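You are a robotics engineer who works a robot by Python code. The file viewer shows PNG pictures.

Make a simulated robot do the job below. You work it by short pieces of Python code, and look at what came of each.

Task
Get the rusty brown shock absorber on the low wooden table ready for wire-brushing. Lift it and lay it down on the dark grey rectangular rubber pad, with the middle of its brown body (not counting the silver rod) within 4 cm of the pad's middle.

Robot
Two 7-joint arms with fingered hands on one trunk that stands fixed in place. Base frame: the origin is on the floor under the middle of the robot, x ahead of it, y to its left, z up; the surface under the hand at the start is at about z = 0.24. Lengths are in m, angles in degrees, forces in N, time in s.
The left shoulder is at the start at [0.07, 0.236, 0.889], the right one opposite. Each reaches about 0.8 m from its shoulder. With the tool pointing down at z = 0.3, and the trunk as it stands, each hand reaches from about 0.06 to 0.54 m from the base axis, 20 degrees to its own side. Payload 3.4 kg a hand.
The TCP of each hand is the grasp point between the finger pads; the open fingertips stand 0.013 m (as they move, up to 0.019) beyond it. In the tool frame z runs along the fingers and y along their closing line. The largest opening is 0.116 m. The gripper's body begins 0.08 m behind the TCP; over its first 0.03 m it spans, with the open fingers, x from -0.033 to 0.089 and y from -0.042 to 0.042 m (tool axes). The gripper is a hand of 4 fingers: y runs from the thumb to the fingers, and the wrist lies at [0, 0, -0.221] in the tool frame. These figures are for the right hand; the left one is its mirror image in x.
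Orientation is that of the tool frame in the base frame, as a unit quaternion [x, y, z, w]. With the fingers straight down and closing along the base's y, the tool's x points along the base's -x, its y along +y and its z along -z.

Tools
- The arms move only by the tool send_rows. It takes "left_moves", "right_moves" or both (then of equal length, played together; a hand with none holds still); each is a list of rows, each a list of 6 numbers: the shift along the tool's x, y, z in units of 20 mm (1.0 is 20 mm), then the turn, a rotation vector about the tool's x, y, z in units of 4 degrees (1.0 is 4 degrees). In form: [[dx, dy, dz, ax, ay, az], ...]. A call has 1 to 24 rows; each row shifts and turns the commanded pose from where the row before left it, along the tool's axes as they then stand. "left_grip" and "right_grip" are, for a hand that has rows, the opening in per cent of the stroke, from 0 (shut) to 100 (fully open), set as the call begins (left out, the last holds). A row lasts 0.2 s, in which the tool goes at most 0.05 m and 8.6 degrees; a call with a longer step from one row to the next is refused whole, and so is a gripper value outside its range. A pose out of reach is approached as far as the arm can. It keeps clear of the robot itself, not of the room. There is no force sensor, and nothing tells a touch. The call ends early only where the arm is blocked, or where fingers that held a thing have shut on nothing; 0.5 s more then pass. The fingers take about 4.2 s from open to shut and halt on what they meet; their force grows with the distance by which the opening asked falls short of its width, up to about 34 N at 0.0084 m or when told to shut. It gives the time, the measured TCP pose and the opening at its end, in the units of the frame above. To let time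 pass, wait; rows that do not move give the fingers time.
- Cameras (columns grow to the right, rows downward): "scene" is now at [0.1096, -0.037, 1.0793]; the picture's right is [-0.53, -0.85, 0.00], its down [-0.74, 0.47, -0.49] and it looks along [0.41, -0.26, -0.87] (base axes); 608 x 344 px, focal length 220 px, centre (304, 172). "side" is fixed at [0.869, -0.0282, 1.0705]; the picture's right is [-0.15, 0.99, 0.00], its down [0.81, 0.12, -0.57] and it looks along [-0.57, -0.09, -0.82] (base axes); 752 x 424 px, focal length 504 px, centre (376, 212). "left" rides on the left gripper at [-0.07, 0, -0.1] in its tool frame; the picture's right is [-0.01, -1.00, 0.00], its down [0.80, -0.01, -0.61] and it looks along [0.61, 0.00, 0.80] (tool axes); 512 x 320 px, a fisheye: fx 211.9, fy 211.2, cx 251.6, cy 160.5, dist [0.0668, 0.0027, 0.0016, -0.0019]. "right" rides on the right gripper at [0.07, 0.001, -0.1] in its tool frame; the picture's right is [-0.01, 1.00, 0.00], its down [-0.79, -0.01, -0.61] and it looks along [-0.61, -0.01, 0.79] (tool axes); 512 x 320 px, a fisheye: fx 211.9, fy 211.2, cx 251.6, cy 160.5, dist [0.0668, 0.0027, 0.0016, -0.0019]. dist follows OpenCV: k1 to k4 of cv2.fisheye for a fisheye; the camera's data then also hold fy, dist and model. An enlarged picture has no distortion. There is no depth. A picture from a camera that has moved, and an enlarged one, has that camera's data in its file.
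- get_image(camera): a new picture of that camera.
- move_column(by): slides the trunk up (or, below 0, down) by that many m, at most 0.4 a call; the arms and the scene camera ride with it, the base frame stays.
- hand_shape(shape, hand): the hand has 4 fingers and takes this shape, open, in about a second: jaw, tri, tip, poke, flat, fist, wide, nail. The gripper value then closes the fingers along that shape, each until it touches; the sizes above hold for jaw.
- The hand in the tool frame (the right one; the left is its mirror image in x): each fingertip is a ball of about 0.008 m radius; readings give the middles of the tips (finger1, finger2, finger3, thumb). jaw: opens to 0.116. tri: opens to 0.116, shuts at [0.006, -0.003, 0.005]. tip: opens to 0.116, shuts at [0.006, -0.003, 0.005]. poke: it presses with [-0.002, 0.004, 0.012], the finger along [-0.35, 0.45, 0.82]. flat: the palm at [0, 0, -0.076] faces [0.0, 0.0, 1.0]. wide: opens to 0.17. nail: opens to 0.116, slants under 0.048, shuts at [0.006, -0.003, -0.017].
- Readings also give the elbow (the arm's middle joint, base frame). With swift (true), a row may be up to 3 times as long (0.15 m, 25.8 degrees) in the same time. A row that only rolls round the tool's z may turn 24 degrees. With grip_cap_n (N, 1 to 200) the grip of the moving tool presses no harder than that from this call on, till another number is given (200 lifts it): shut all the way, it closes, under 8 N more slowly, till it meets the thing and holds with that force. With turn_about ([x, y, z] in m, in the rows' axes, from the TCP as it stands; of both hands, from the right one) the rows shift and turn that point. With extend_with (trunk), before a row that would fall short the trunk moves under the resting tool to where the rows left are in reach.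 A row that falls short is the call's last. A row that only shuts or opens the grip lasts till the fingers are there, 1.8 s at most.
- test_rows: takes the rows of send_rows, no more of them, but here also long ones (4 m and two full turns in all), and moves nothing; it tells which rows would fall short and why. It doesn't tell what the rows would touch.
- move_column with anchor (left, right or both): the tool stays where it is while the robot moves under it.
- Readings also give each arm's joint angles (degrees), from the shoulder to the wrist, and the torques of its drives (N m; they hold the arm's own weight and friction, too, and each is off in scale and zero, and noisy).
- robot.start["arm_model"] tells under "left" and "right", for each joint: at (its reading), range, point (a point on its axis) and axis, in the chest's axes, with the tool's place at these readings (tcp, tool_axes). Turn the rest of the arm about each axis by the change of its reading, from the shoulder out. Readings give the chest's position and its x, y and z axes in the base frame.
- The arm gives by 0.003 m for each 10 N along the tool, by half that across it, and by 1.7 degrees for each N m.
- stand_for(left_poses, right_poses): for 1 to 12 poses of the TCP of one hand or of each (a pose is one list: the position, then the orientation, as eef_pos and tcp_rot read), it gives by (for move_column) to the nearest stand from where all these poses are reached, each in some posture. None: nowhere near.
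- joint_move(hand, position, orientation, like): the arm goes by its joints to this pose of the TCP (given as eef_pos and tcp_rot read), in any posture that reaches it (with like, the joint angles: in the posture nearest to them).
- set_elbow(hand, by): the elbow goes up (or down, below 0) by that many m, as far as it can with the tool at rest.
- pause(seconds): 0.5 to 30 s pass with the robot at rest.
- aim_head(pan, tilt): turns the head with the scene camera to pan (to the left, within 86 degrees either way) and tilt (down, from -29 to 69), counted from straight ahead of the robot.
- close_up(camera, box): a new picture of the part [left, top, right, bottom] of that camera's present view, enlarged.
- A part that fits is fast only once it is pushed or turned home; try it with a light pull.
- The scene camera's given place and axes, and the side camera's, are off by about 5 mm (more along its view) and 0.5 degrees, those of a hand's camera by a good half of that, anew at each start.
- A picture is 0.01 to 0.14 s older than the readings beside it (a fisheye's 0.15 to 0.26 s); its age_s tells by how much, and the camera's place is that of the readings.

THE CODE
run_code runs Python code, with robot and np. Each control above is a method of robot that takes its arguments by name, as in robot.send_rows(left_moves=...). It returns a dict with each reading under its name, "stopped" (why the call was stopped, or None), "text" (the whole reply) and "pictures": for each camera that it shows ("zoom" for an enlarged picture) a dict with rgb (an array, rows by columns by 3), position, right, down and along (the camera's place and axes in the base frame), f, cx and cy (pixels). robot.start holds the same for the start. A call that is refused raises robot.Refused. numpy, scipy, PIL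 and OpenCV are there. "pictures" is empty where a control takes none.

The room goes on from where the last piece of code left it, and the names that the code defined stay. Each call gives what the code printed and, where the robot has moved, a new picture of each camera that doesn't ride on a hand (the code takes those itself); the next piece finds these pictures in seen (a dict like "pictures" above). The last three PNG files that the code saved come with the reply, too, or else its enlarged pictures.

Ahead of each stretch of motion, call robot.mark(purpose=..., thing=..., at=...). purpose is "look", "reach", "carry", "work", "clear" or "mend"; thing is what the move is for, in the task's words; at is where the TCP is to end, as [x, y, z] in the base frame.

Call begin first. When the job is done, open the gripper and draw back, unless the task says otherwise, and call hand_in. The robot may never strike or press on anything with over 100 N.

Request:
begin()

```text
The code runs in /workdir/runs/start0.
time: 0.0
left_eef_pos: [0.4011, 0.0878, 0.491]
left_tcp_rot: [0.0, 1.0, 0.0, -0.001]
left_opening: 0.116
left_shape: jaw
left_fingertips: [[-0.0193, 0.0655, 0.0051], [0.0195, 0.0667, 0.0049], [0.0195, -0.065, 0.0044], [-0.0187, -0.0653, 0.0053]]
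left_joint angles: [6.2, -8.1, -20.7, 103.9, -5.8, -112.4, 109.3]
left_joint torques: [4.5, -4.42, -0.59, 3.48, -0.05, 0.08, -0.07]
left_elbow: [0.127, 0.1851, 0.6265]
right_eef_pos: [0.5091, -0.26, 0.4967]
right_tcp_rot: [0.0, 1.0, 0.0, -0.001]
right_opening: 0.1162
right_shape: jaw
right_fingertips: [[0.0196, 0.0656, 0.005], [-0.0181, 0.0656, 0.0057], [-0.0183, -0.0654, 0.0052], [0.0189, -0.0661, 0.0046]]
right_joint angles: [34.1, 32.7, -35.2, 83.7, 43.9, -97.0, -64.9]
right_joint torques: [11.45, 2.17, 4.35, 3.84, 0.07, -0.07, -0.1]
right_elbow: [0.2236, -0.3688, 0.7017]
trunk travel left (down, up): [-0.395, 0.545]
chest position: [0.0023, -0.0004, 0.888]
chest axes: [[1.0, -0.0002, -0.0023], [0.0002, 1.0, 0.0009], [0.0023, -0.0009, 1.0]]
head pan, tilt: [-32.3, 60.8]
at 0 s; pictures: scene, side
```

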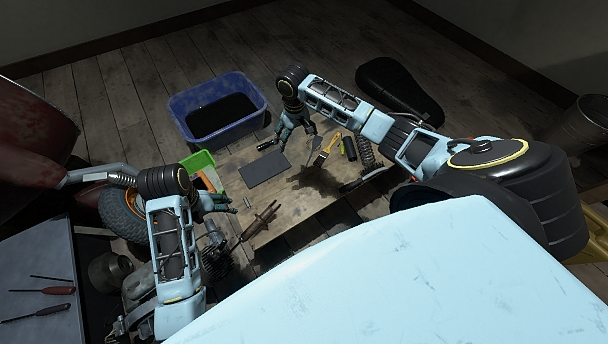

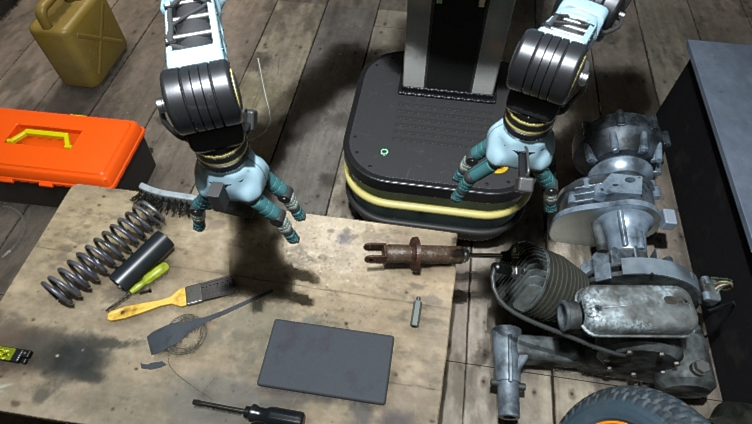

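```python
from PIL import Image
print(robot.start.keys())
for k,v in robot.start['pictures'].items():
    print(k,{a:b for a,b in v.items() if a!='rgb'})
z1=robot.close_up(camera='side',box=[350,205,550,318])
z2=robot.close_up(camera='scene',box=[195,185,315,253])
z3=robot.close_up(camera='side',box=[230,290,470,424])
for i,z in enumerate([z1,z2,z3]):
    p=z['pictures']['zoom'];print({a:b for a,b in p.items() if a!='rgb'},p['rgb'].shape)
    Image.fromarray(p['rgb']).save(f'z{i}.png')
print(robot.start['arm_model'])
```

```text
dict_keys(['stopped', 'text', 'time', 'left_eef_pos', 'left_tcp_rot', 'left_opening', 'left_shape', 'left_fingertips', 'left_joint angles', 'left_joint torques', 'left_elbow', 'right_eef_pos', 'right_tcp_rot', 'right_opening', 'right_shape', 'right_fingertips', 'right_joint angles', 'right_joint torques', 'right_elbow', 'trunk travel left (down, up)', 'chest position', 'chest axes', 'head pan, tilt', 'pictures', 'arm_model'])
scene {'position': array([ 0.1096, -0.037 ,  1.0793]), 'right': array([-5.339e-01, -8.455e-01,  5.000e-04]), 'down': array([-0.7391,  0.4664, -0.4859]), 'along': array([ 0.4106, -0.2598, -0.874 ]), 'f': 219.8, 'cx': 304.0, 'cy': 172.0, 'age_s': 0.025}
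right {'position': array([ 0.4363, -0.2596,  0.5976]), 'right': array([ 8.3e-03,  1.0e+00, -7.0e-04]), 'down': array([ 0.7959, -0.0062,  0.6054]), 'along': array([ 0.6054, -0.0056, -0.7959]), 'f': 211.9, 'cx': 251.6, 'cy': 160.5, 'fy': 211.2, 'dist': array([ 0.0668,  0.0027,  0.0016, -0.0019]), 'model': 'fisheye', 'age_s': 0.22}
left {'position': array([0.4701, 0.089 , 0.5922]), 'right': array([ 9.5e-03, -1.0e+00,  5.0e-04]), 'down': array([-0.7944, -0.0073,  0.6073]), 'along': array([-0.6073, -0.0062, -0.7944]), 'f': 211.9, 'cx': 251.6, 'cy': 160.5, 'fy': 211.2, 'dist': array([ 0.0668,  0.0027,  0.0016, -0.0019]), 'model': 'fisheye', 'age_s': 0.166}
side {'position': array([ 0.869 , -0.0282,  1.0705]), 'right': array([-0.1489,  0.9889,  0.    ]), 'down': array([ 0.8112,  0.1221, -0.5718]), 'along': array([-0.5655, -0.0851, -0.8204]), 'f': 504.0, 'cx': 376.0, 'cy': 212.0, 'age_s': 0.034}
{'position': array([ 0.869 , -0.0282,  1.0705]), 'right': array([-0.1489,  0.9889,  0.    ]), 'down': array([ 0.8112,  0.1221, -0.5718]), 'along': array([-0.5655, -0.0851, -0.8204]), 'f': 1891.0, 'cx': 98.3, 'cy': 26.3, 'age_s': 0.034} (424, 752, 3)
{'position': array([ 0.1096, -0.037 ,  1.0793]), 'right': array([-5.339e-01, -8.455e-01,  5.000e-04]), 'down': array([-0.7391,  0.4664, -0.4859]), 'along': array([ 0.4106, -0.2598, -0.874 ]), 'f': 1112.1, 'cx': 551.9, 'cy': -65.8, 'age_s': 0.025} (344, 608, 3)
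{'position': array([ 0.869 , -0.0282,  1.0705]), 'right': array([-0.1489,  0.9889,  0.    ]), 'down': array([ 0.8112,  0.1221, -0.5718]), 'along': array([-0.5655, -0.0851, -0.8204]), 'f': 1579.1, 'cx': 457.5, 'cy': -240.3, 'age_s': 0.034} (424, 752, 3)
{'left': {'at': [6.2, -8.1, -20.69, 103.86, -5.8, -112.37, 109.3], 'range': [[-66.0, 170.0], [-23.0, 147.0], [-147.0, 147.0], [2.0, 144.0], [-164.0, 164.0], [-115.0, 115.0], [-172.0, 172.0]], 'point': [[0.0679, 0.17, 0.0001], [0.0679, 0.2369, 0.0], [0.0769, 0.2252, -0.0807], [0.1243, 0.1881, -0.2647], [0.2183, 0.152, -0.2537], [0.3981, 0.089, -0.1744], [0.3983, 0.0889, -0.2294]], 'axis': [[0.0, -1.0, 0.0009], [0.9939, 0.0001, 0.1103], [-0.1092, 0.1418, 0.9839], [-0.3657, -0.9261, 0.0929], [-0.8713, 0.3056, -0.3841], [-0.3308, -0.9437, -0.0003], [-0.0037, 0.0009, 1.0]], 'slides': [False, False, False, False, False, False, False], 'tcp': [0.3989, 0.0888, -0.3958], 'tool_axes': [[-1.0, 0.0003, -0.0037], [0.0003, 1.0, -0.0009], [0.0037, -0.0009, -1.0]]}, 'right': {'at': [34.09, 32.7, -35.17, 83.66, 43.87, -96.98, -64.86], 'range': [[-66.0, 170.0], [-23.0, 147.0], [-147.0, 147.0], [2.0, 144.0], [-164.0, 164.0], [-115.0, 115.0], [-172.0, 172.0]], 'point': [[0.0679, -0.1684, 0.0004], [0.0679, -0.2353, 0.0005], [0.1068, -0.2797, -0.0566], [0.2218, -0.3693, -0.1839], [0.3198, -0.3453, -0.1923], [0.5051, -0.2581, -0.1667], [0.5053, -0.2582, -0.2217]], 'axis': [[0.0, -1.0, 0.0009], [-0.8269, -0.0005, -0.5624], [0.4733, -0.5408, -0.6954], [0.2279, -0.6873, 0.6897], [0.898, 0.4222, 0.124], [0.4252, -0.9051, 0.0028], [0.0035, -0.0014, -1.0]], 'slides': [False, False, False, False, False, False, False], 'tcp': [0.5059, -0.2585, -0.3882], 'tool_axes': [[-1.0, -0.0004, -0.0035], [-0.0004, 1.0, -0.0014], [0.0035, -0.0014, -1.0]]}}
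at 0 s; pictures: z0.png, z1.png, z2.png
```

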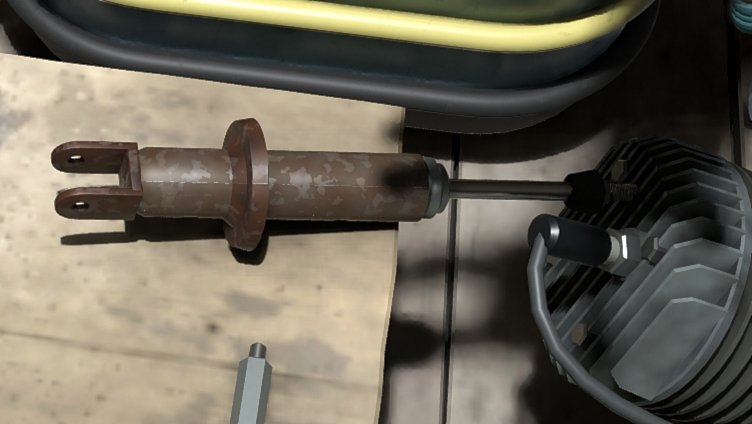

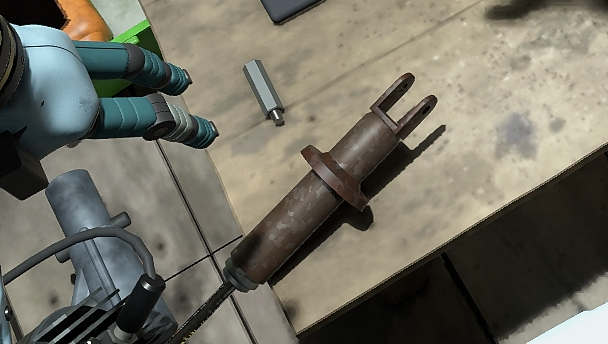

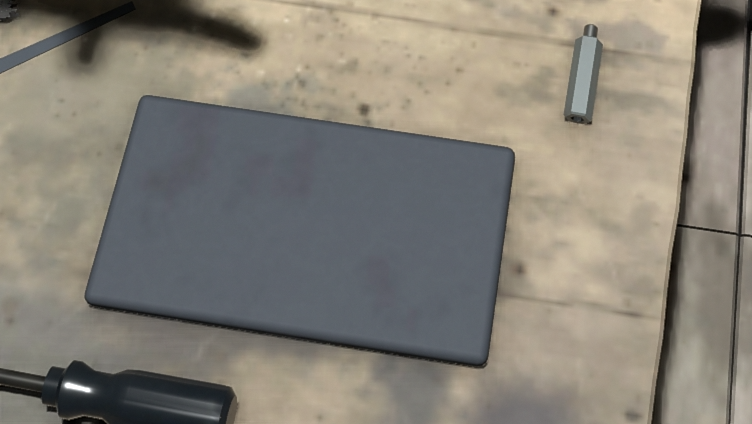

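```python
import cv2
from scipy.spatial.transform import Rotation as Rot
def ray(p,u,v):
    if p.get('model')=='fisheye':
        K=np.array([[p['f'],0,p['cx']],[0,p['fy'],p['cy']],[0,0,1]])
        x,y=cv2.fisheye.undistortPoints(np.array([[[u,v]]],float),K,np.array(p['dist'],float))[0,0]
    else:
        x=(u-p['cx'])/p['f'];y=(v-p['cy'])/p.get('fy',p['f'])
    d=np.array(p['along'])+x*np.array(p['right'])+y*np.array(p['down'])
    return np.array(p['position']),d/np.linalg.norm(d)
def atz(p,u,v,z):
    o,d=ray(p,u,v);return o+d*(z-o[2])/d[2]
def tri(*obs):
    A=np.zeros((3,3));b=np.zeros(3);rs=[ray(*x) for x in obs]
    for o,d in rs:
        M=np.eye(3)-np.outer(d,d);A+=M;b+=M@o
    X=np.linalg.solve(A,b)
    return X.round(4),[round(float(np.linalg.norm(np.cross(X-o,d))),4) for o,d in rs]
def proj(p,X):
    q=np.array(X)-p['position'];c=np.array([q@p['right'],q@p['down'],q@p['along']])
    if p.get('model')=='fisheye':
        K=np.array([[p['f'],0,p['cx']],[0,p['fy'],p['cy']],[0,0,1]])
        return cv2.fisheye.distortPoints(np.array([[c[:2]/c[2]]]),K,np.array(p['dist'],float))[0,0]
    return np.array([p['cx']+p['f']*c[0]/c[2],p['cy']+p.get('fy',p['f'])*c[1]/c[2]])
S1=z1['pictures']['zoom'];C1=z2['pictures']['zoom'];S3=z3['pictures']['zoom']
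print('hole far-from-robot',tri((S1,80,205),(C1,405,84)))
print('hole near',tri((S1,76,158),(C1,427,106)))
print('rod root',tri((S1,449,187),(C1,229,285)))
print('standoff tip',tri((S1,258,347),(C1,279,123)))
print('table corner',tri((S1,404,107),(C1,295,332)))
for uv in [(142,95),(515,148),(488,366),(85,304)]:
    print(atz(S3,*uv,0.245))
Image.fromarray(robot.start['pictures']['left']['rgb']).resize((1024,640)).save('l.png')
Image.fromarray(robot.start['pictures']['right']['rgb']).resize((1024,640)).save('r.png')
C2=robot.close_up(camera='scene',box=[205,135,335,209])['pictures']['zoom']
Image.fromarray(C2['rgb']).save('c2.png')
```

```text
hole far-from-robot (array([ 0.4316, -0.1059,  0.2861]), [0.0031, 0.0031])
hole near (array([ 0.4069, -0.1115,  0.2871]), [0.0029, 0.0029])
rod root (array([0.3767, 0.0718, 0.2541]), [0.0021, 0.0021])
standoff tip (array([ 0.4726, -0.0123,  0.2449]), [0.0013, 0.0013])
table corner (array([0.325 , 0.0475, 0.2421]), [0.0027, 0.0027])
[ 0.55038946 -0.25324437  0.245     ]
[ 0.5499274  -0.04457823  0.245     ]
[ 0.66506406 -0.04337648  0.245     ]
[ 0.66555428 -0.25235508  0.245     ]
at 0 s; pictures: l.png, r.png, c2.png
```

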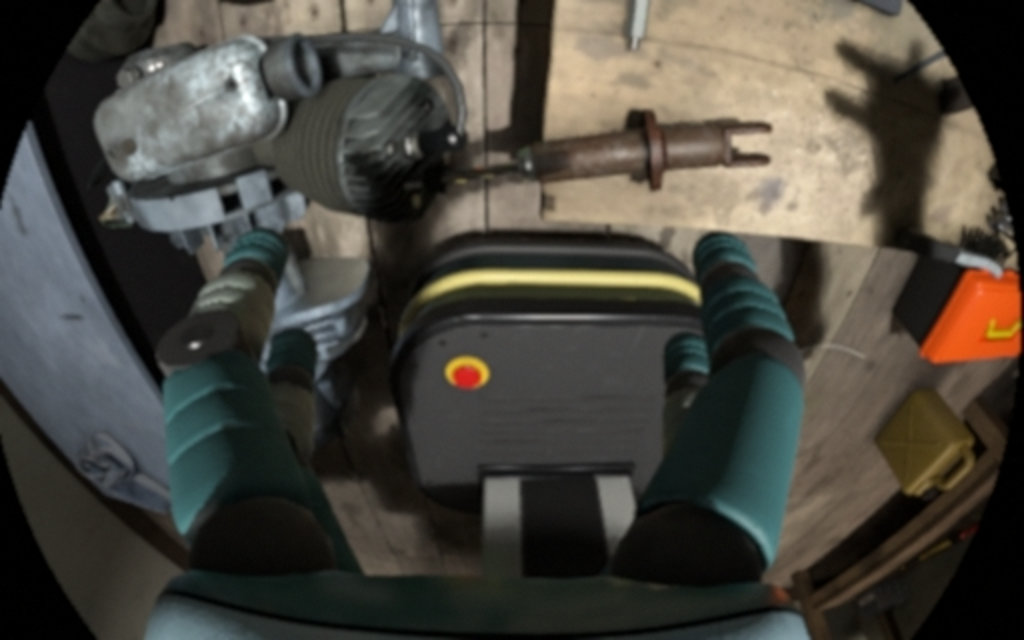

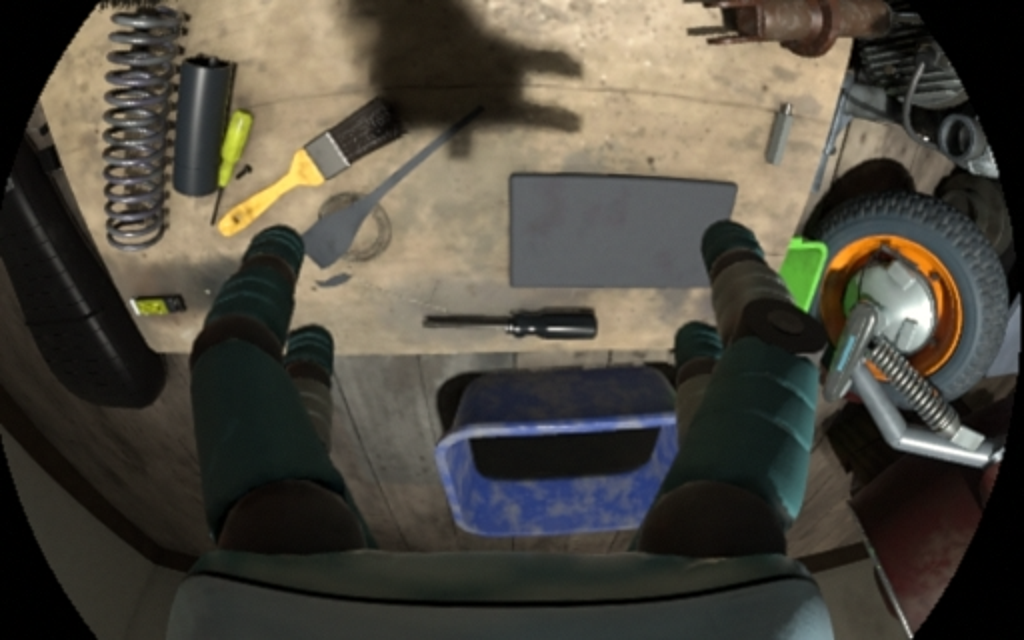

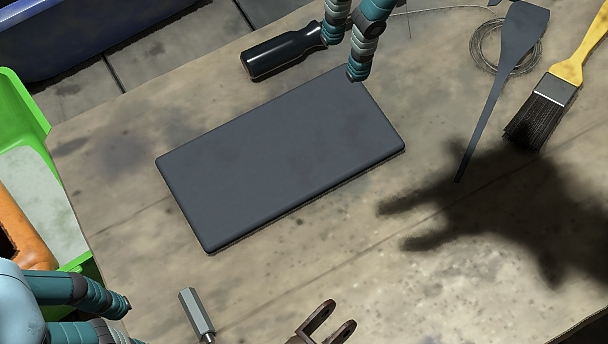

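```python
L1=robot.close_up(camera='left',box=[200,20,400,145])['pictures']['zoom']
S4=robot.close_up(camera='side',box=[440,220,565,290])['pictures']['zoom']
C3=robot.close_up(camera='scene',box=[190,215,291,272])['pictures']['zoom']
for n,p in [('a',L1),('b',S4),('c',C3)]:
    print({a:b for a,b in p.items() if a!='rgb'},p['rgb'].shape)
    im=Image.fromarray(p['rgb']);im.resize((im.width*2,im.height*2),Image.LANCZOS).save(n+'.png')
print(tri((S3,515,148),(C2,208,254)),tri((S3,142,95),(C2,406,146)),tri((S3,488,364),(C2,154,160)))
```

```text
{'position': array([0.4701, 0.089 , 0.5922]), 'right': array([ 9.5e-03, -1.0e+00,  5.0e-04]), 'down': array([-0.7944, -0.0073,  0.6073]), 'along': array([-0.6073, -0.0062, -0.7944]), 'f': 419.4, 'cx': 117.9, 'cy': 458.5, 'age_s': 0.166} (512, 512, 3)
{'position': array([ 0.869 , -0.0282,  1.0705]), 'right': array([-0.1489,  0.9889,  0.    ]), 'down': array([ 0.8112,  0.1221, -0.5718]), 'along': array([-0.5655, -0.0851, -0.8204]), 'f': 3031.9, 'cx': -385.0, 'cy': -46.7, 'age_s': 0.034} (424, 752, 3)
{'position': array([ 0.1096, -0.037 ,  1.0793]), 'right': array([-5.339e-01, -8.455e-01,  5.000e-04]), 'down': array([-0.7391,  0.4664, -0.4859]), 'along': array([ 0.4106, -0.2598, -0.874 ]), 'f': 1323.4, 'cx': 686.3, 'cy': -258.4, 'age_s': 0.025} (344, 608, 3)
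(array([ 0.5507, -0.0463,  0.2471]), [0.0018, 0.0018]) (array([ 0.5517, -0.2532,  0.2486]), [0.0009, 0.0009]) (array([ 0.6649, -0.0452,  0.2481]), [0.0017, 0.0017])
at 0 s; pictures: a.png, b.png, c.png
```

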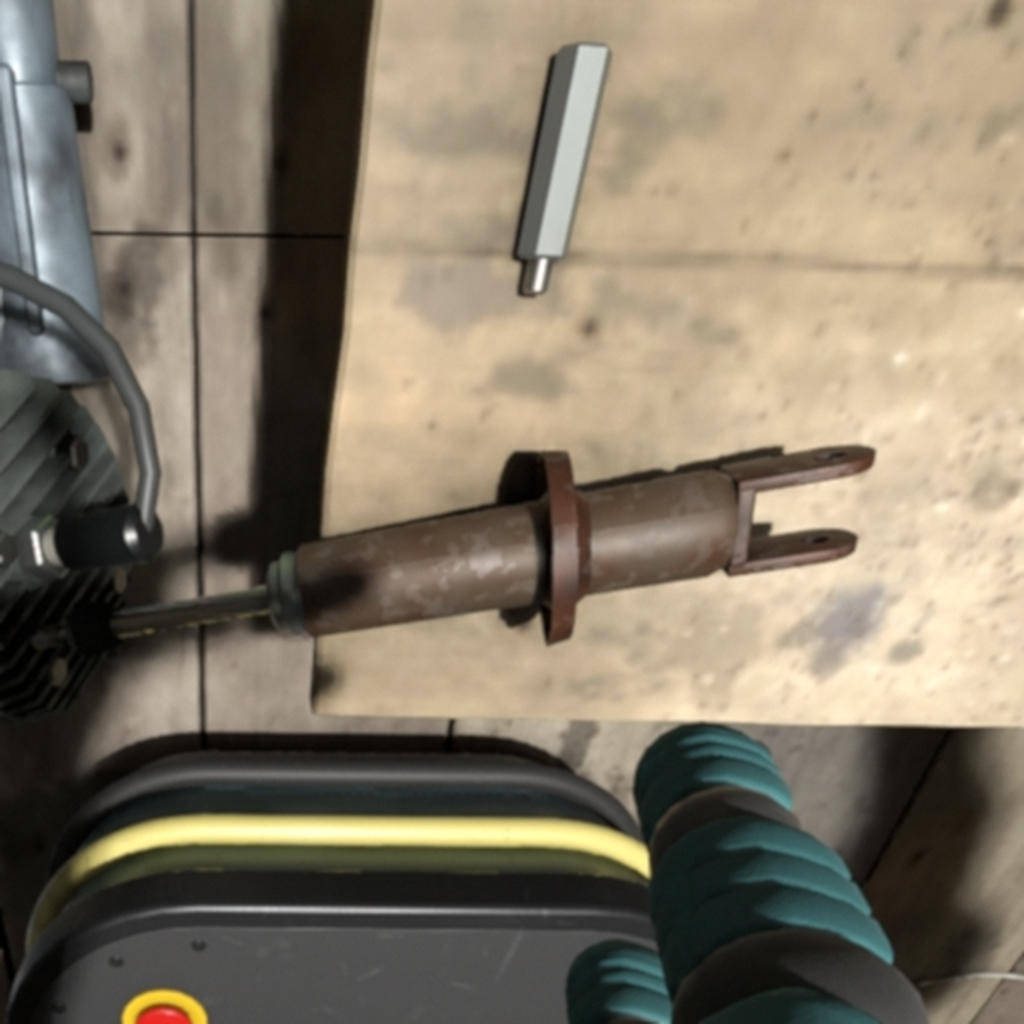

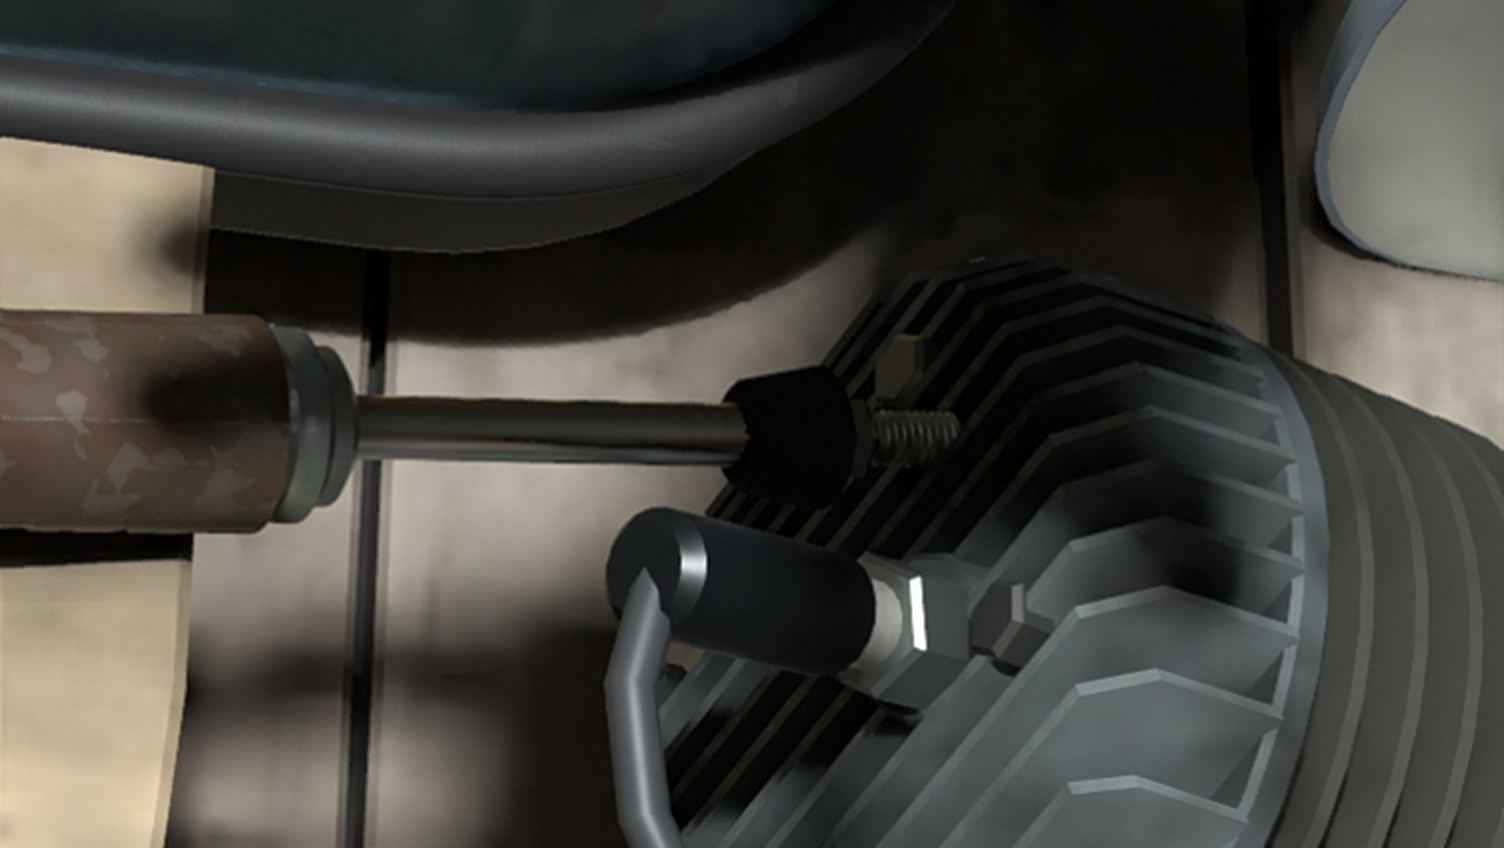

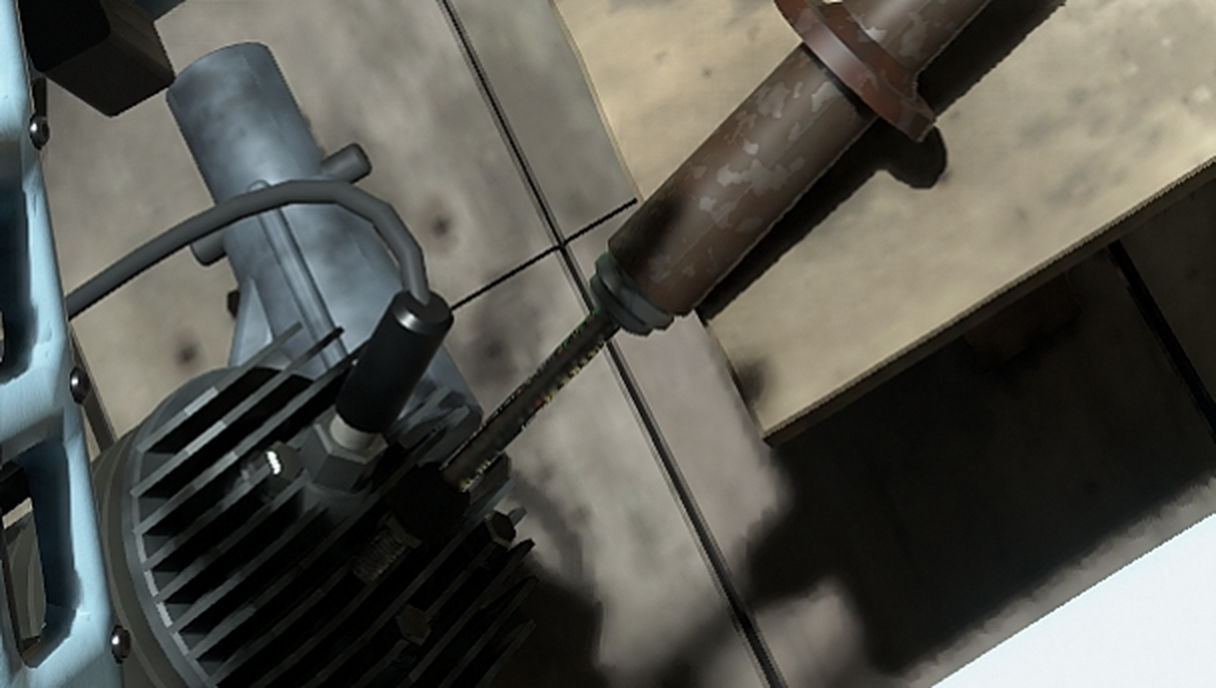

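```python
def h(p,u,v): return (p,u/2,v/2)
print('hole far',tri((S1,80,205),(C1,405,84),h(L1,830,457)))
print('hole near',tri((S1,76,158),(C1,427,106),h(L1,817,541)))
print('rod root',tri(h(S4,352,428),h(C3,610,316),h(L1,272,600)))
print('rod/bump',tri(h(S4,738,434),h(C3,455,476),h(L1,115,624)))
print('rod tip',tri(h(S4,958,438),h(C3,366,574)))
print('plug top',tri(h(S4,645,562),h(C3,424,308),h(L1,147,530)))
print('standoff tip',tri((S1,258,347),(C1,279,123),h(L1,532,292)))
print('table corner',tri(h(S4,214,168),h(C3,765,437),h(L1,312,712)))
print('collar centre',tri((S1,248,185),(C1,335,178),h(L1,560,547)))
print('body end clevis',tri((S1,138,182),(C1,382,127),h(L1,730,520)))
print('body end rod',tri(h(S4,262,423),h(C3,648,281),h(L1,305,590)))
# widths
def wid(p,a,b,X):
    return np.hypot(a[0]-b[0],a[1]-b[1])/p['f']*((np.array(X)-p['position'])@p['along'])
print('body dia',wid(S1,(330,151),(330,221),[0.39,0.02,0.263]),'collar',wid(S1,(247,118),(247,251),[0.4,-0.02,0.27]))
```

```text
hole far (array([ 0.4292, -0.1054,  0.2856]), [0.0032, 0.0044, 0.0041])
hole near (array([ 0.4044, -0.111 ,  0.2873]), [0.0033, 0.0042, 0.0043])
rod root (array([0.3742, 0.0717, 0.2545]), [0.0038, 0.0044, 0.0054])
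rod/bump (array([0.3602, 0.1334, 0.2437]), [0.0033, 0.0058, 0.006])
rod tip (array([0.3532, 0.1671, 0.2332]), [0.004, 0.004])
plug top (array([0.4013, 0.116 , 0.2697]), [0.0021, 0.0044, 0.0053])
standoff tip (array([ 0.4704, -0.0115,  0.2436]), [0.0015, 0.0033, 0.0039])
table corner (array([0.3211, 0.0499, 0.2406]), [0.003, 0.0053, 0.0057])
collar centre (array([ 0.398 , -0.0279,  0.2728]), [0.004, 0.0034, 0.004])
body end clevis (array([ 0.4102, -0.0782,  0.2841]), [0.0034, 0.0013, 0.0044])
body end rod (array([0.3772, 0.0581, 0.2555]), [0.0027, 0.0049, 0.0049])
body dia 0.03439830650449498 collar 0.06479455316763617
at 0 s; pictures: none, as the robot has not moved
```

```python
def frame(yaw,slope):
    y_,s_=np.radians(yaw),np.radians(slope)
    x=np.array([-np.sin(y_)*np.cos(s_),np.cos(y_)*np.cos(s_),-np.sin(s_)])
    y=np.array([np.cos(y_),np.sin(y_),0])
    return Rot.from_matrix(np.c_[x,y,np.cross(x,y)])
Rg=frame(13.2,9.8);collar=np.array([0.398,-0.028,0.272])
G=collar+0.042*Rg.as_matrix()[:,0]
pad=np.array([0.607,-0.149,0.247])
print(G)
for yaw in (0,13):
    Rp=frame(yaw,8.4);P=pad+[0,0,0.031]+0.036*Rp.as_matrix()[:,0]
    poses=[list(G)+list(Rg.as_quat()),list(G+[0,0,0.08])+list(Rg.as_quat()),list(P)+list(Rp.as_quat()),list(P+[0,0,0.1])+list(Rp.as_quat())]
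    poses=[[float(a) for a in p] for p in poses]
    print(yaw,P,robot.stand_for(right_poses=poses)['text'])
    print(robot.stand_for(left_poses=poses)['text'])
from scipy.optimize import least_squares
AM=robot.start['arm_model']
def fk(hand,q):
    m=AM[hand];R=np.eye(3);t=np.zeros(3);pts=[]
    for i in range(7):
        p=np.array(m['point'][i]);a=np.array(m['axis'][i]);a=a/np.linalg.norm(a)
        pts.append(R@p+t)
        Ri=Rot.from_rotvec(a*np.radians(q[i]-m['at'][i])).as_matrix()
        t=t+R@(p-Ri@p);R=R@Ri
    return R@np.array(m['tcp'])+t,R@np.array(m['tool_axes']).T,pts
def ik(hand,P,Rr,chz,q0):
    m=AM[hand];lo,hi=np.array(m['range']).T;c=np.array([0.002,0,chz])
    def f(q):
        p,R,_=fk(hand,q)
        return np.r_[(p+c-P)*1000,np.degrees(Rot.from_matrix(R@Rr.as_matrix().T).as_rotvec())*3,(q-q0)*0.01]
    r=least_squares(f,np.clip(q0,lo+1,hi-1),bounds=(lo,hi))
    return r.x.round(0),round(np.linalg.norm(r.fun[:6]),2),(fk(hand,r.x)[2][3]+c).round(3)
for by in (-0.15,-0.2,-0.23,-0.26,-0.3):
    print(by,'G',ik('right',G,Rg,0.888+by,np.array(AM['right']['at'])))
    print(by,'G+',ik('right',G+[0,0,.09],Rg,0.888+by,np.array(AM['right']['at'])))
    print(by,'P',ik('right',P,Rp,0.888+by,np.array(AM['right']['at'])))
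```

```text
[0.38854921 0.01229364 0.2648512 ]
0 [ 0.607      -0.1133862   0.27274101] by: None
by: None
13 [ 0.59898864 -0.11429898  0.27274101] by: None
by: None
-0.15 G (array([ 18.,  -9., -47.,  75.,  -1., -99.,  33.]), np.float64(0.0), array([ 0.172, -0.174,  0.491]))
-0.15 G+ (array([  25.,   -5.,  -51.,   89.,    9., -115.,   38.]), np.float64(0.01), array([ 0.202, -0.188,  0.502]))
-0.15 P (array([ 60., -11., -42.,  11.,  24., -68.,   9.]), np.float64(11.19), array([ 0.31 , -0.166,  0.623]))
-0.2 G (array([  19.,   -9.,  -46.,   84.,   -1., -109.,   32.]), np.float64(0.0), array([ 0.175, -0.173,  0.442]))
-0.2 G+ (array([  46.,    4.,  -67.,   94.,   40., -115.,   58.]), np.float64(0.01), array([ 0.275, -0.229,  0.506]))
-0.2 P (array([ 61.,  -8., -43.,  20.,  25., -79.,  11.]), np.float64(0.03), array([ 0.315, -0.177,  0.578]))
-0.23 G (array([  20.,  -10.,  -45.,   88.,   -1., -114.,   32.]), np.float64(0.0), array([ 0.179, -0.169,  0.415]))
-0.23 G+ (array([  54.,    6.,  -70.,   96.,   50., -115.,   64.]), np.float64(0.01), array([ 0.298, -0.236,  0.505]))
-0.23 P (array([ 58.,  -4., -39.,  34.,  22., -88.,  12.]), np.float64(0.01), array([ 0.312, -0.196,  0.534]))
-0.26 G (array([  36.,    1.,  -60.,   91.,   26., -115.,   50.]), np.float64(0.01), array([ 0.243, -0.215,  0.416]))
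-0.26 G+ (array([  61.,    7.,  -72.,   97.,   58., -115.,   68.]), np.float64(0.01), array([ 0.315, -0.24 ,  0.503]))
-0.26 P (array([ 58.,  -3., -38.,  41.,  22., -95.,  13.]), np.float64(0.01), array([ 0.312, -0.204,  0.502]))
-0.3 G (array([  49.,    5.,  -68.,   95.,   43., -115.,   60.]), np.float64(0.01), array([ 0.284, -0.232,  0.416]))
-0.3 G+ (array([  69.,    7.,  -74.,   98.,   68., -115.,   71.]), np.float64(0.01), array([ 0.33 , -0.243,  0.5  ]))
-0.3 P (array([  59.,   -2.,  -36.,   47.,   21., -101.,   13.]), np.float64(0.01), array([ 0.315, -0.209,  0.467]))
at 0 s; pictures: scene, side
```

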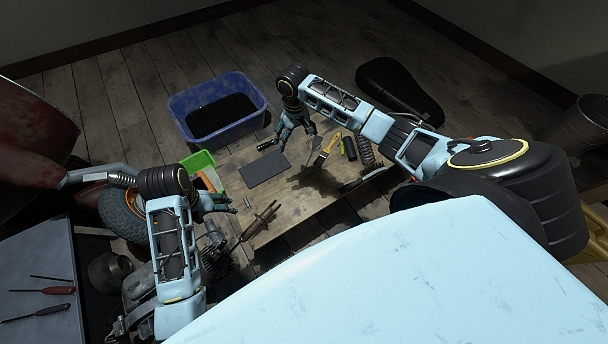

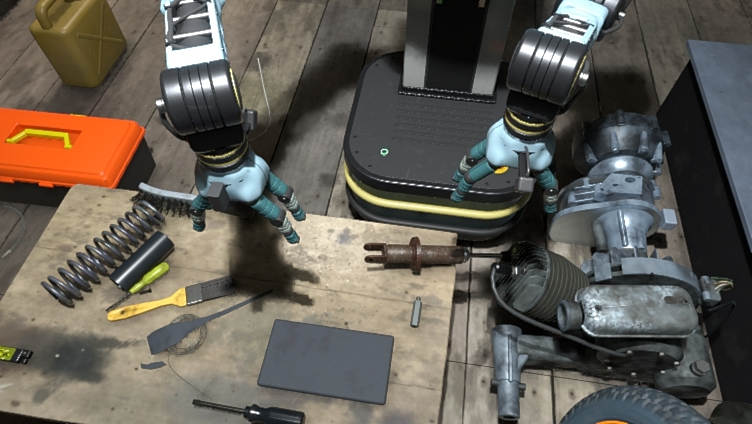

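```python
def pose(p,R): return [float(a) for a in list(p)+list(R.as_quat())]
def lean(R,deg): return R*Rot.from_rotvec([np.radians(-deg),0,0])   # fingers point forward for deg>0
print(lean(Rg,10).as_matrix()[:,2])
for ln in (0,8,15):
    r1,r2=lean(Rg,ln),lean(Rp,ln)
    ps={'G':[pose(G,r1)],'G+':[pose(G+[0,0,.07],r1)],'P':[pose(P,r2)],'P+':[pose(P+[0,0,.07],r2)],'GP':[pose(G,r1),pose(P,r2)],'all':[pose(G,r1),pose(G+[0,0,.07],r1),pose(P,r2)]}
    print(ln,'R',{k:robot.stand_for(right_poses=v)['text'] for k,v in ps.items()})
    fl=Rot.from_rotvec([0,0,np.pi]);r1,r2=r1*fl,r2*fl
    ps={'G':[pose(G,r1)],'G+':[pose(G+[0,0,.07],r1)],'P':[pose(P,r2)],'GP':[pose(G,r1),pose(P,r2)]}
    print(ln,'L',{k:robot.stand_for(left_poses=v)['text'] for k,v in ps.items()})
```

```text
[ 0.20733721 -0.12354212 -0.97043734]
0 R {'G': 'by: None', 'G+': 'by: None', 'P': 'by: None', 'P+': 'by: -0.3', 'GP': 'by: None', 'all': 'by: None'}
0 L {'G': 'by: -0.2', 'G+': 'by: -0.1', 'P': 'by: None', 'GP': 'by: None'}
8 R {'G': 'by: None', 'G+': 'by: None', 'P': 'by: -0.3', 'P+': 'by: -0.3', 'GP': 'by: None', 'all': 'by: None'}
8 L {'G': 'by: -0.1', 'G+': 'by: -0.1', 'P': 'by: None', 'GP': 'by: None'}
15 R {'G': 'by: -0.2', 'G+': 'by: -0.1', 'P': 'by: -0.3', 'P+': 'by: -0.3', 'GP': 'by: -0.2', 'all': 'by: -0.2'}
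15 L {'G': 'by: -0.1', 'G+': 'by: -0.1', 'P': 'by: None', 'GP': 'by: None'}
at 0 s; pictures: scene, side
```

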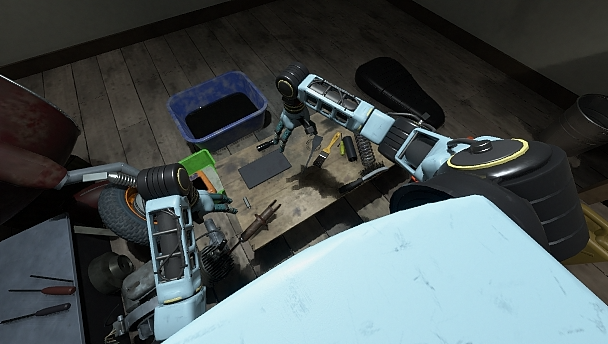

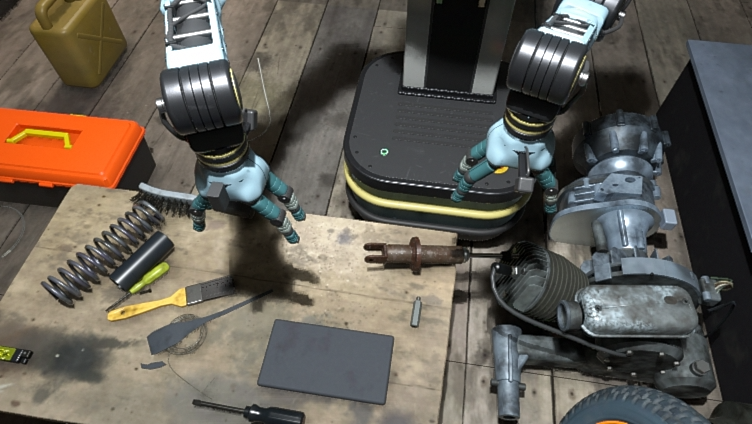

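```python
SP=robot.start['pictures']
print('muffler mouth',tri((SP['side'],563,316),h(SP['left'],308,68)))
print('carb bit',tri((SP['side'],716,286),h(SP['left'],115,214)))
print('grey table corner',tri((SP['side'],687,41),h(SP['left'],215,520)))
for z in (0.4,0.5,0.6,0.7): print(z,atz(SP['side'],687,41,z).round(3),atz(SP['side'],751,225,z).round(3),atz(SP['scene'],69,213,z).round(3),atz(SP['scene'],83,340,z).round(3))
print('hub',tri((SP['scene'],140,205),h(SP['right'],890,305)))
print('fork elbow',tri((SP['scene'],130,168),h(SP['right'],898,438)))
for q in ([25,0,5,112,0,-112,109],[20,0,5,118,0,-112,109],[15,0,5,122,0,-112,109],[20,0,8,112,0,-112,109]):
    p,R,pts=fk('left',np.array(q,float));print(q,(p+[0,0,.888]).round(3),R[:,2].round(2),(pts[3]+[0,0,.888]).round(3),(pts[5]+[0,0,.888]).round(3))
for ln in (0,5,8):
  for by in (-0.2,-0.22,-0.25):
    q0=np.array(AM['right']['at'])
    print(ln,by,[ik('right',a,lean(b,ln),0.888+by,q0)[0] for a,b in ((G,Rg),(G+[0,0,.07],Rg),(P,Rp))])
```

```text
muffler mouth (array([0.4553, 0.2535, 0.2161]), [0.0022, 0.0022])
carb bit (array([0.34  , 0.5494, 0.2068]), [0.0062, 0.0062])
grey table corner (array([-0.1321,  0.5185,  0.3683]), [0.031, 0.031])
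0.4 [-0.129  0.49   0.4  ] [0.343 0.497 0.4  ] [0.703 0.478 0.4  ] [0.318 0.479 0.4  ]
0.5 [0.02  0.412 0.5  ] [0.421 0.418 0.5  ] [0.616 0.402 0.5  ] [0.287 0.403 0.5  ]
0.6 [0.168 0.335 0.6  ] [0.5  0.34 0.6 ] [0.529 0.326 0.6  ] [0.257 0.327 0.6  ]
0.7 [0.317 0.258 0.7  ] [0.578 0.262 0.7  ] [0.441 0.25  0.7  ] [0.226 0.251 0.7  ]
hub (array([0.7685, 0.3881, 0.1537]), [0.0186, 0.0186])
fork elbow (array([0.8462, 0.3081, 0.3347]), [0.0061, 0.0061])
[25, 0, 5, 112, 0, -112, 109] [0.53  0.265 0.655] [ 0.42 -0.   -0.91] [0.21  0.239 0.653] [0.436 0.265 0.855]
[20, 0, 5, 118, 0, -112, 109] [0.509 0.266 0.649] [ 0.44  0.01 -0.9 ] [0.189 0.239 0.641] [0.412 0.264 0.848]
[15, 0, 5, 122, 0, -112, 109] [0.487 0.266 0.634] [ 0.42  0.01 -0.91] [0.167 0.239 0.631] [0.393 0.263 0.834]
[20, 0, 8, 112, 0, -112, 109] [0.507 0.281 0.614] [ 0.34 -0.   -0.94] [0.189 0.241 0.641] [0.43  0.281 0.822]
0 -0.2 [array([  19.,   -9.,  -46.,   84.,   -1., -109.,   32.]), array([  40.,    2.,  -63.,   92.,   31., -115.,   53.]), array([ 61.,  -8., -43.,  20.,  25., -79.,  11.])]
0 -0.22 [array([  19.,   -9.,  -46.,   87.,   -1., -112.,   32.]), array([  46.,    4.,  -67.,   94.,   40., -115.,   58.]), array([ 58.,  -5., -40.,  31.,  23., -86.,  12.])]
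0 -0.25 [array([  32.,   -1.,  -57.,   90.,   20., -115.,   46.]), array([  54.,    6.,  -70.,   96.,   50., -115.,   64.]), array([ 58.,  -3., -38.,  39.,  22., -93.,  12.])]
5 -0.2 [array([  15.,   -7.,  -47.,   89.,   -4., -106.,   32.]), array([  34.,    2.,  -60.,   97.,   22., -115.,   50.]), array([ 51.,  -2., -38.,  41.,  18., -84.,  13.])]
5 -0.22 [array([  16.,   -8.,  -47.,   91.,   -4., -109.,   32.]), array([  42.,    5.,  -65.,   99.,   32., -115.,   57.]), array([ 51.,  -1., -37.,  46.,  18., -88.,  14.])]
5 -0.25 [array([  18.,   -9.,  -46.,   95.,   -4., -114.,   31.]), array([  51.,    7.,  -70.,  101.,   44., -115.,   63.]), array([ 51.,  -0., -36.,  52.,  18., -93.,  14.])]
8 -0.2 [array([  14.,   -6.,  -48.,   91.,   -6., -104.,   33.]), array([  29.,    1.,  -58.,  100.,   13., -115.,   46.]), array([ 47.,  -0., -37.,  48.,  16., -84.,  14.])]
8 -0.22 [array([  14.,   -6.,  -48.,   94.,   -6., -107.,   32.]), array([  39.,    5.,  -64.,  101.,   27., -115.,   55.]), array([ 47.,   0., -36.,  52.,  16., -87.,  14.])]
8 -0.25 [array([  16.,   -7.,  -47.,   97.,   -6., -112.,   31.]), array([  49.,    7.,  -69.,  103.,   39., -115.,   63.]), array([ 48.,   1., -35.,  57.,  16., -93.,  14.])]
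at 0 s; pictures: none, as the robot has not moved
```

```python
def rows_from(p0,R0,poses):
    rows=[];p,R=np.array(p0,float),R0
    for p1,R1 in poses:
        d=R.inv().apply(np.array(p1)-p)/0.02
        a=np.degrees((R.inv()*R1).as_rotvec())/4
        rows.append([float(x) for x in np.r_[d,a]]);p,R=np.array(p1),R1
    return rows
def ease(n):
    t=np.arange(1,n+1)/n;return 0.35*t+0.65*(3*t**2-2*t**3)
def line(p0,R0,p1,R1,n):
    rv=(R0.inv()*R1).as_rotvec()
    return [(np.array(p0)+s*(np.array(p1)-np.array(p0)),R0*Rot.from_rotvec(rv*s)) for s in ease(n)]
def cur(r,hand): return np.array(r[hand+'_eef_pos']),Rot.from_quat(r[hand+'_tcp_rot'])
st=robot.start
RG=lean(Rg,4)
pre=G-0.075*RG.as_matrix()[:,2]
pr,Rr=cur(st,'right');pl,Rl=cur(st,'left')
RL=Rot.from_rotvec([0,0,np.radians(15)])*Rot.from_rotvec([0,np.radians(-26),0])*Rl
print(RL.as_matrix()[:,2],ik('left',np.array([0.50,0.30,0.64]),RL,0.888,np.array(AM['left']['at'])))
N=14
rr=rows_from(pr,Rr,line(pr,Rr,pre+[0,0,0.14],RG,N))
lr=rows_from(pl,Rl,line(pl,Rl,[0.50,0.30,0.64],RL,N))
print(np.abs(rr).max(0),np.abs(lr).max(0))
print(robot.test_rows(left_moves=lr,right_moves=rr)['text'])
```

```text
[ 0.42169683  0.11299333 -0.89966899] (array([  17.,    7.,    4.,  119.,    1., -112.,  101.]), np.float64(0.0), array([0.178, 0.27 , 0.637]))
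[1.33455536 0.99337932 0.09680998 0.07327167 0.26003144 1.7946652 ] [0.75181041 0.95424152 0.58764406 0.07942618 0.60857498 0.3471992 ]
every row is in reach
left fingertips at the last pose, as now bent (base frame): [[0.501, 0.369, 0.644], [0.468, 0.36, 0.628], [0.502, 0.233, 0.628], [0.535, 0.241, 0.645]]
right fingertips at the last pose, as now bent (base frame): [[0.439, 0.058, 0.476], [0.448, 0.021, 0.483], [0.32, -0.01, 0.473], [0.311, 0.026, 0.467]]
at 0 s; pictures: scene, side
```

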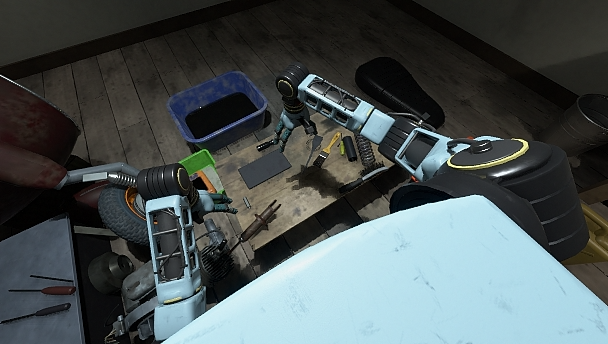

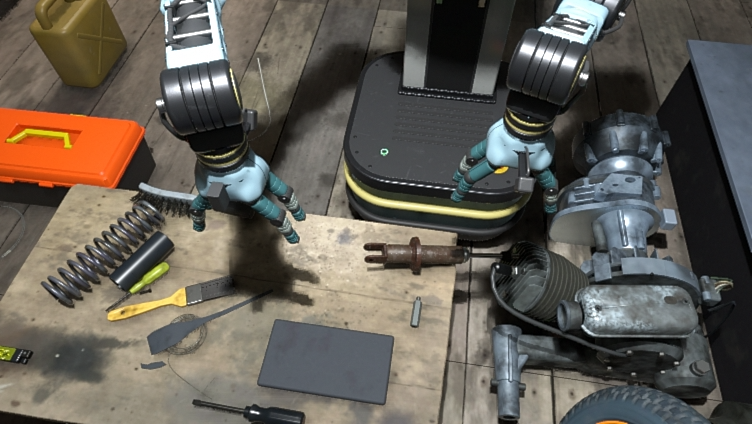

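```python
robot.mark(purpose="reach",thing="rusty brown shock absorber",at=[float(x) for x in G])
r=robot.send_rows(left_moves=lr,right_moves=rr,right_grip=58)
print(r['text'])
H1=robot.get_image(camera='right')['pictures']['right']
Image.fromarray(H1['rgb']).resize((1024,640),Image.LANCZOS).save('h.png')
uv=proj(H1,G);print(uv)
HZ1=robot.close_up(camera='right',box=[int(uv[0]-80),0,int(uv[0]+80),160])['pictures']['zoom']
Image.fromarray(HZ1['rgb']).resize((1024,1024),Image.LANCZOS).save('hz.png')
```

```text
time: 5.1
left_eef_pos: [0.5, 0.3005, 0.6404]
left_tcp_rot: [-0.128, 0.966, 0.029, 0.222]
left_opening: 0.116
left_shape: jaw
left_fingertips: [[-0.0193, 0.0655, 0.0051], [0.0195, 0.0667, 0.0049], [0.0195, -0.065, 0.0044], [-0.0187, -0.0653, 0.0053]]
left_joint angles: [17.0, 5.8, 4.6, 120.0, -0.1, -111.7, 99.8]
left_joint torques: [6.02, 1.01, 0.18, 2.68, -0.21, 0.4, -0.01]
left_elbow: [0.1782, 0.2625, 0.6373]
right_eef_pos: [0.3768, 0.0235, 0.4788]
right_tcp_rot: [0.617, 0.781, -0.026, 0.091]
right_opening: 0.0671
right_shape: jaw
right_fingertips: [[0.0191, 0.0405, 0.004], [-0.0188, 0.041, 0.0042], [-0.019, -0.0418, 0.0046], [0.0189, -0.0417, 0.005]]
right_joint angles: [52.7, 6.8, -86.6, 89.9, 45.5, -96.3, 68.8]
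right_joint torques: [9.92, -3.62, 4.9, 3.04, 0.03, -0.14, -0.11]
right_elbow: [0.2878, -0.2393, 0.7204]
left joints allow a turn about the tool's z of: [320.0, -50.0]
right joints allow a turn about the tool's z of: [130.0, -250.0]
trunk travel left (down, up): [-0.395, 0.545]
chest position: [0.0024, 0.0012, 0.8875]
chest axes: [[1.0, 0.0, -0.0024], [0.0, 1.0, -0.0007], [0.0024, 0.0007, 1.0]]
head pan, tilt: [-32.3, 60.8]
[247.39496478  52.15240986]
at 5 s; pictures: scene, side, h.png, hz.png
```

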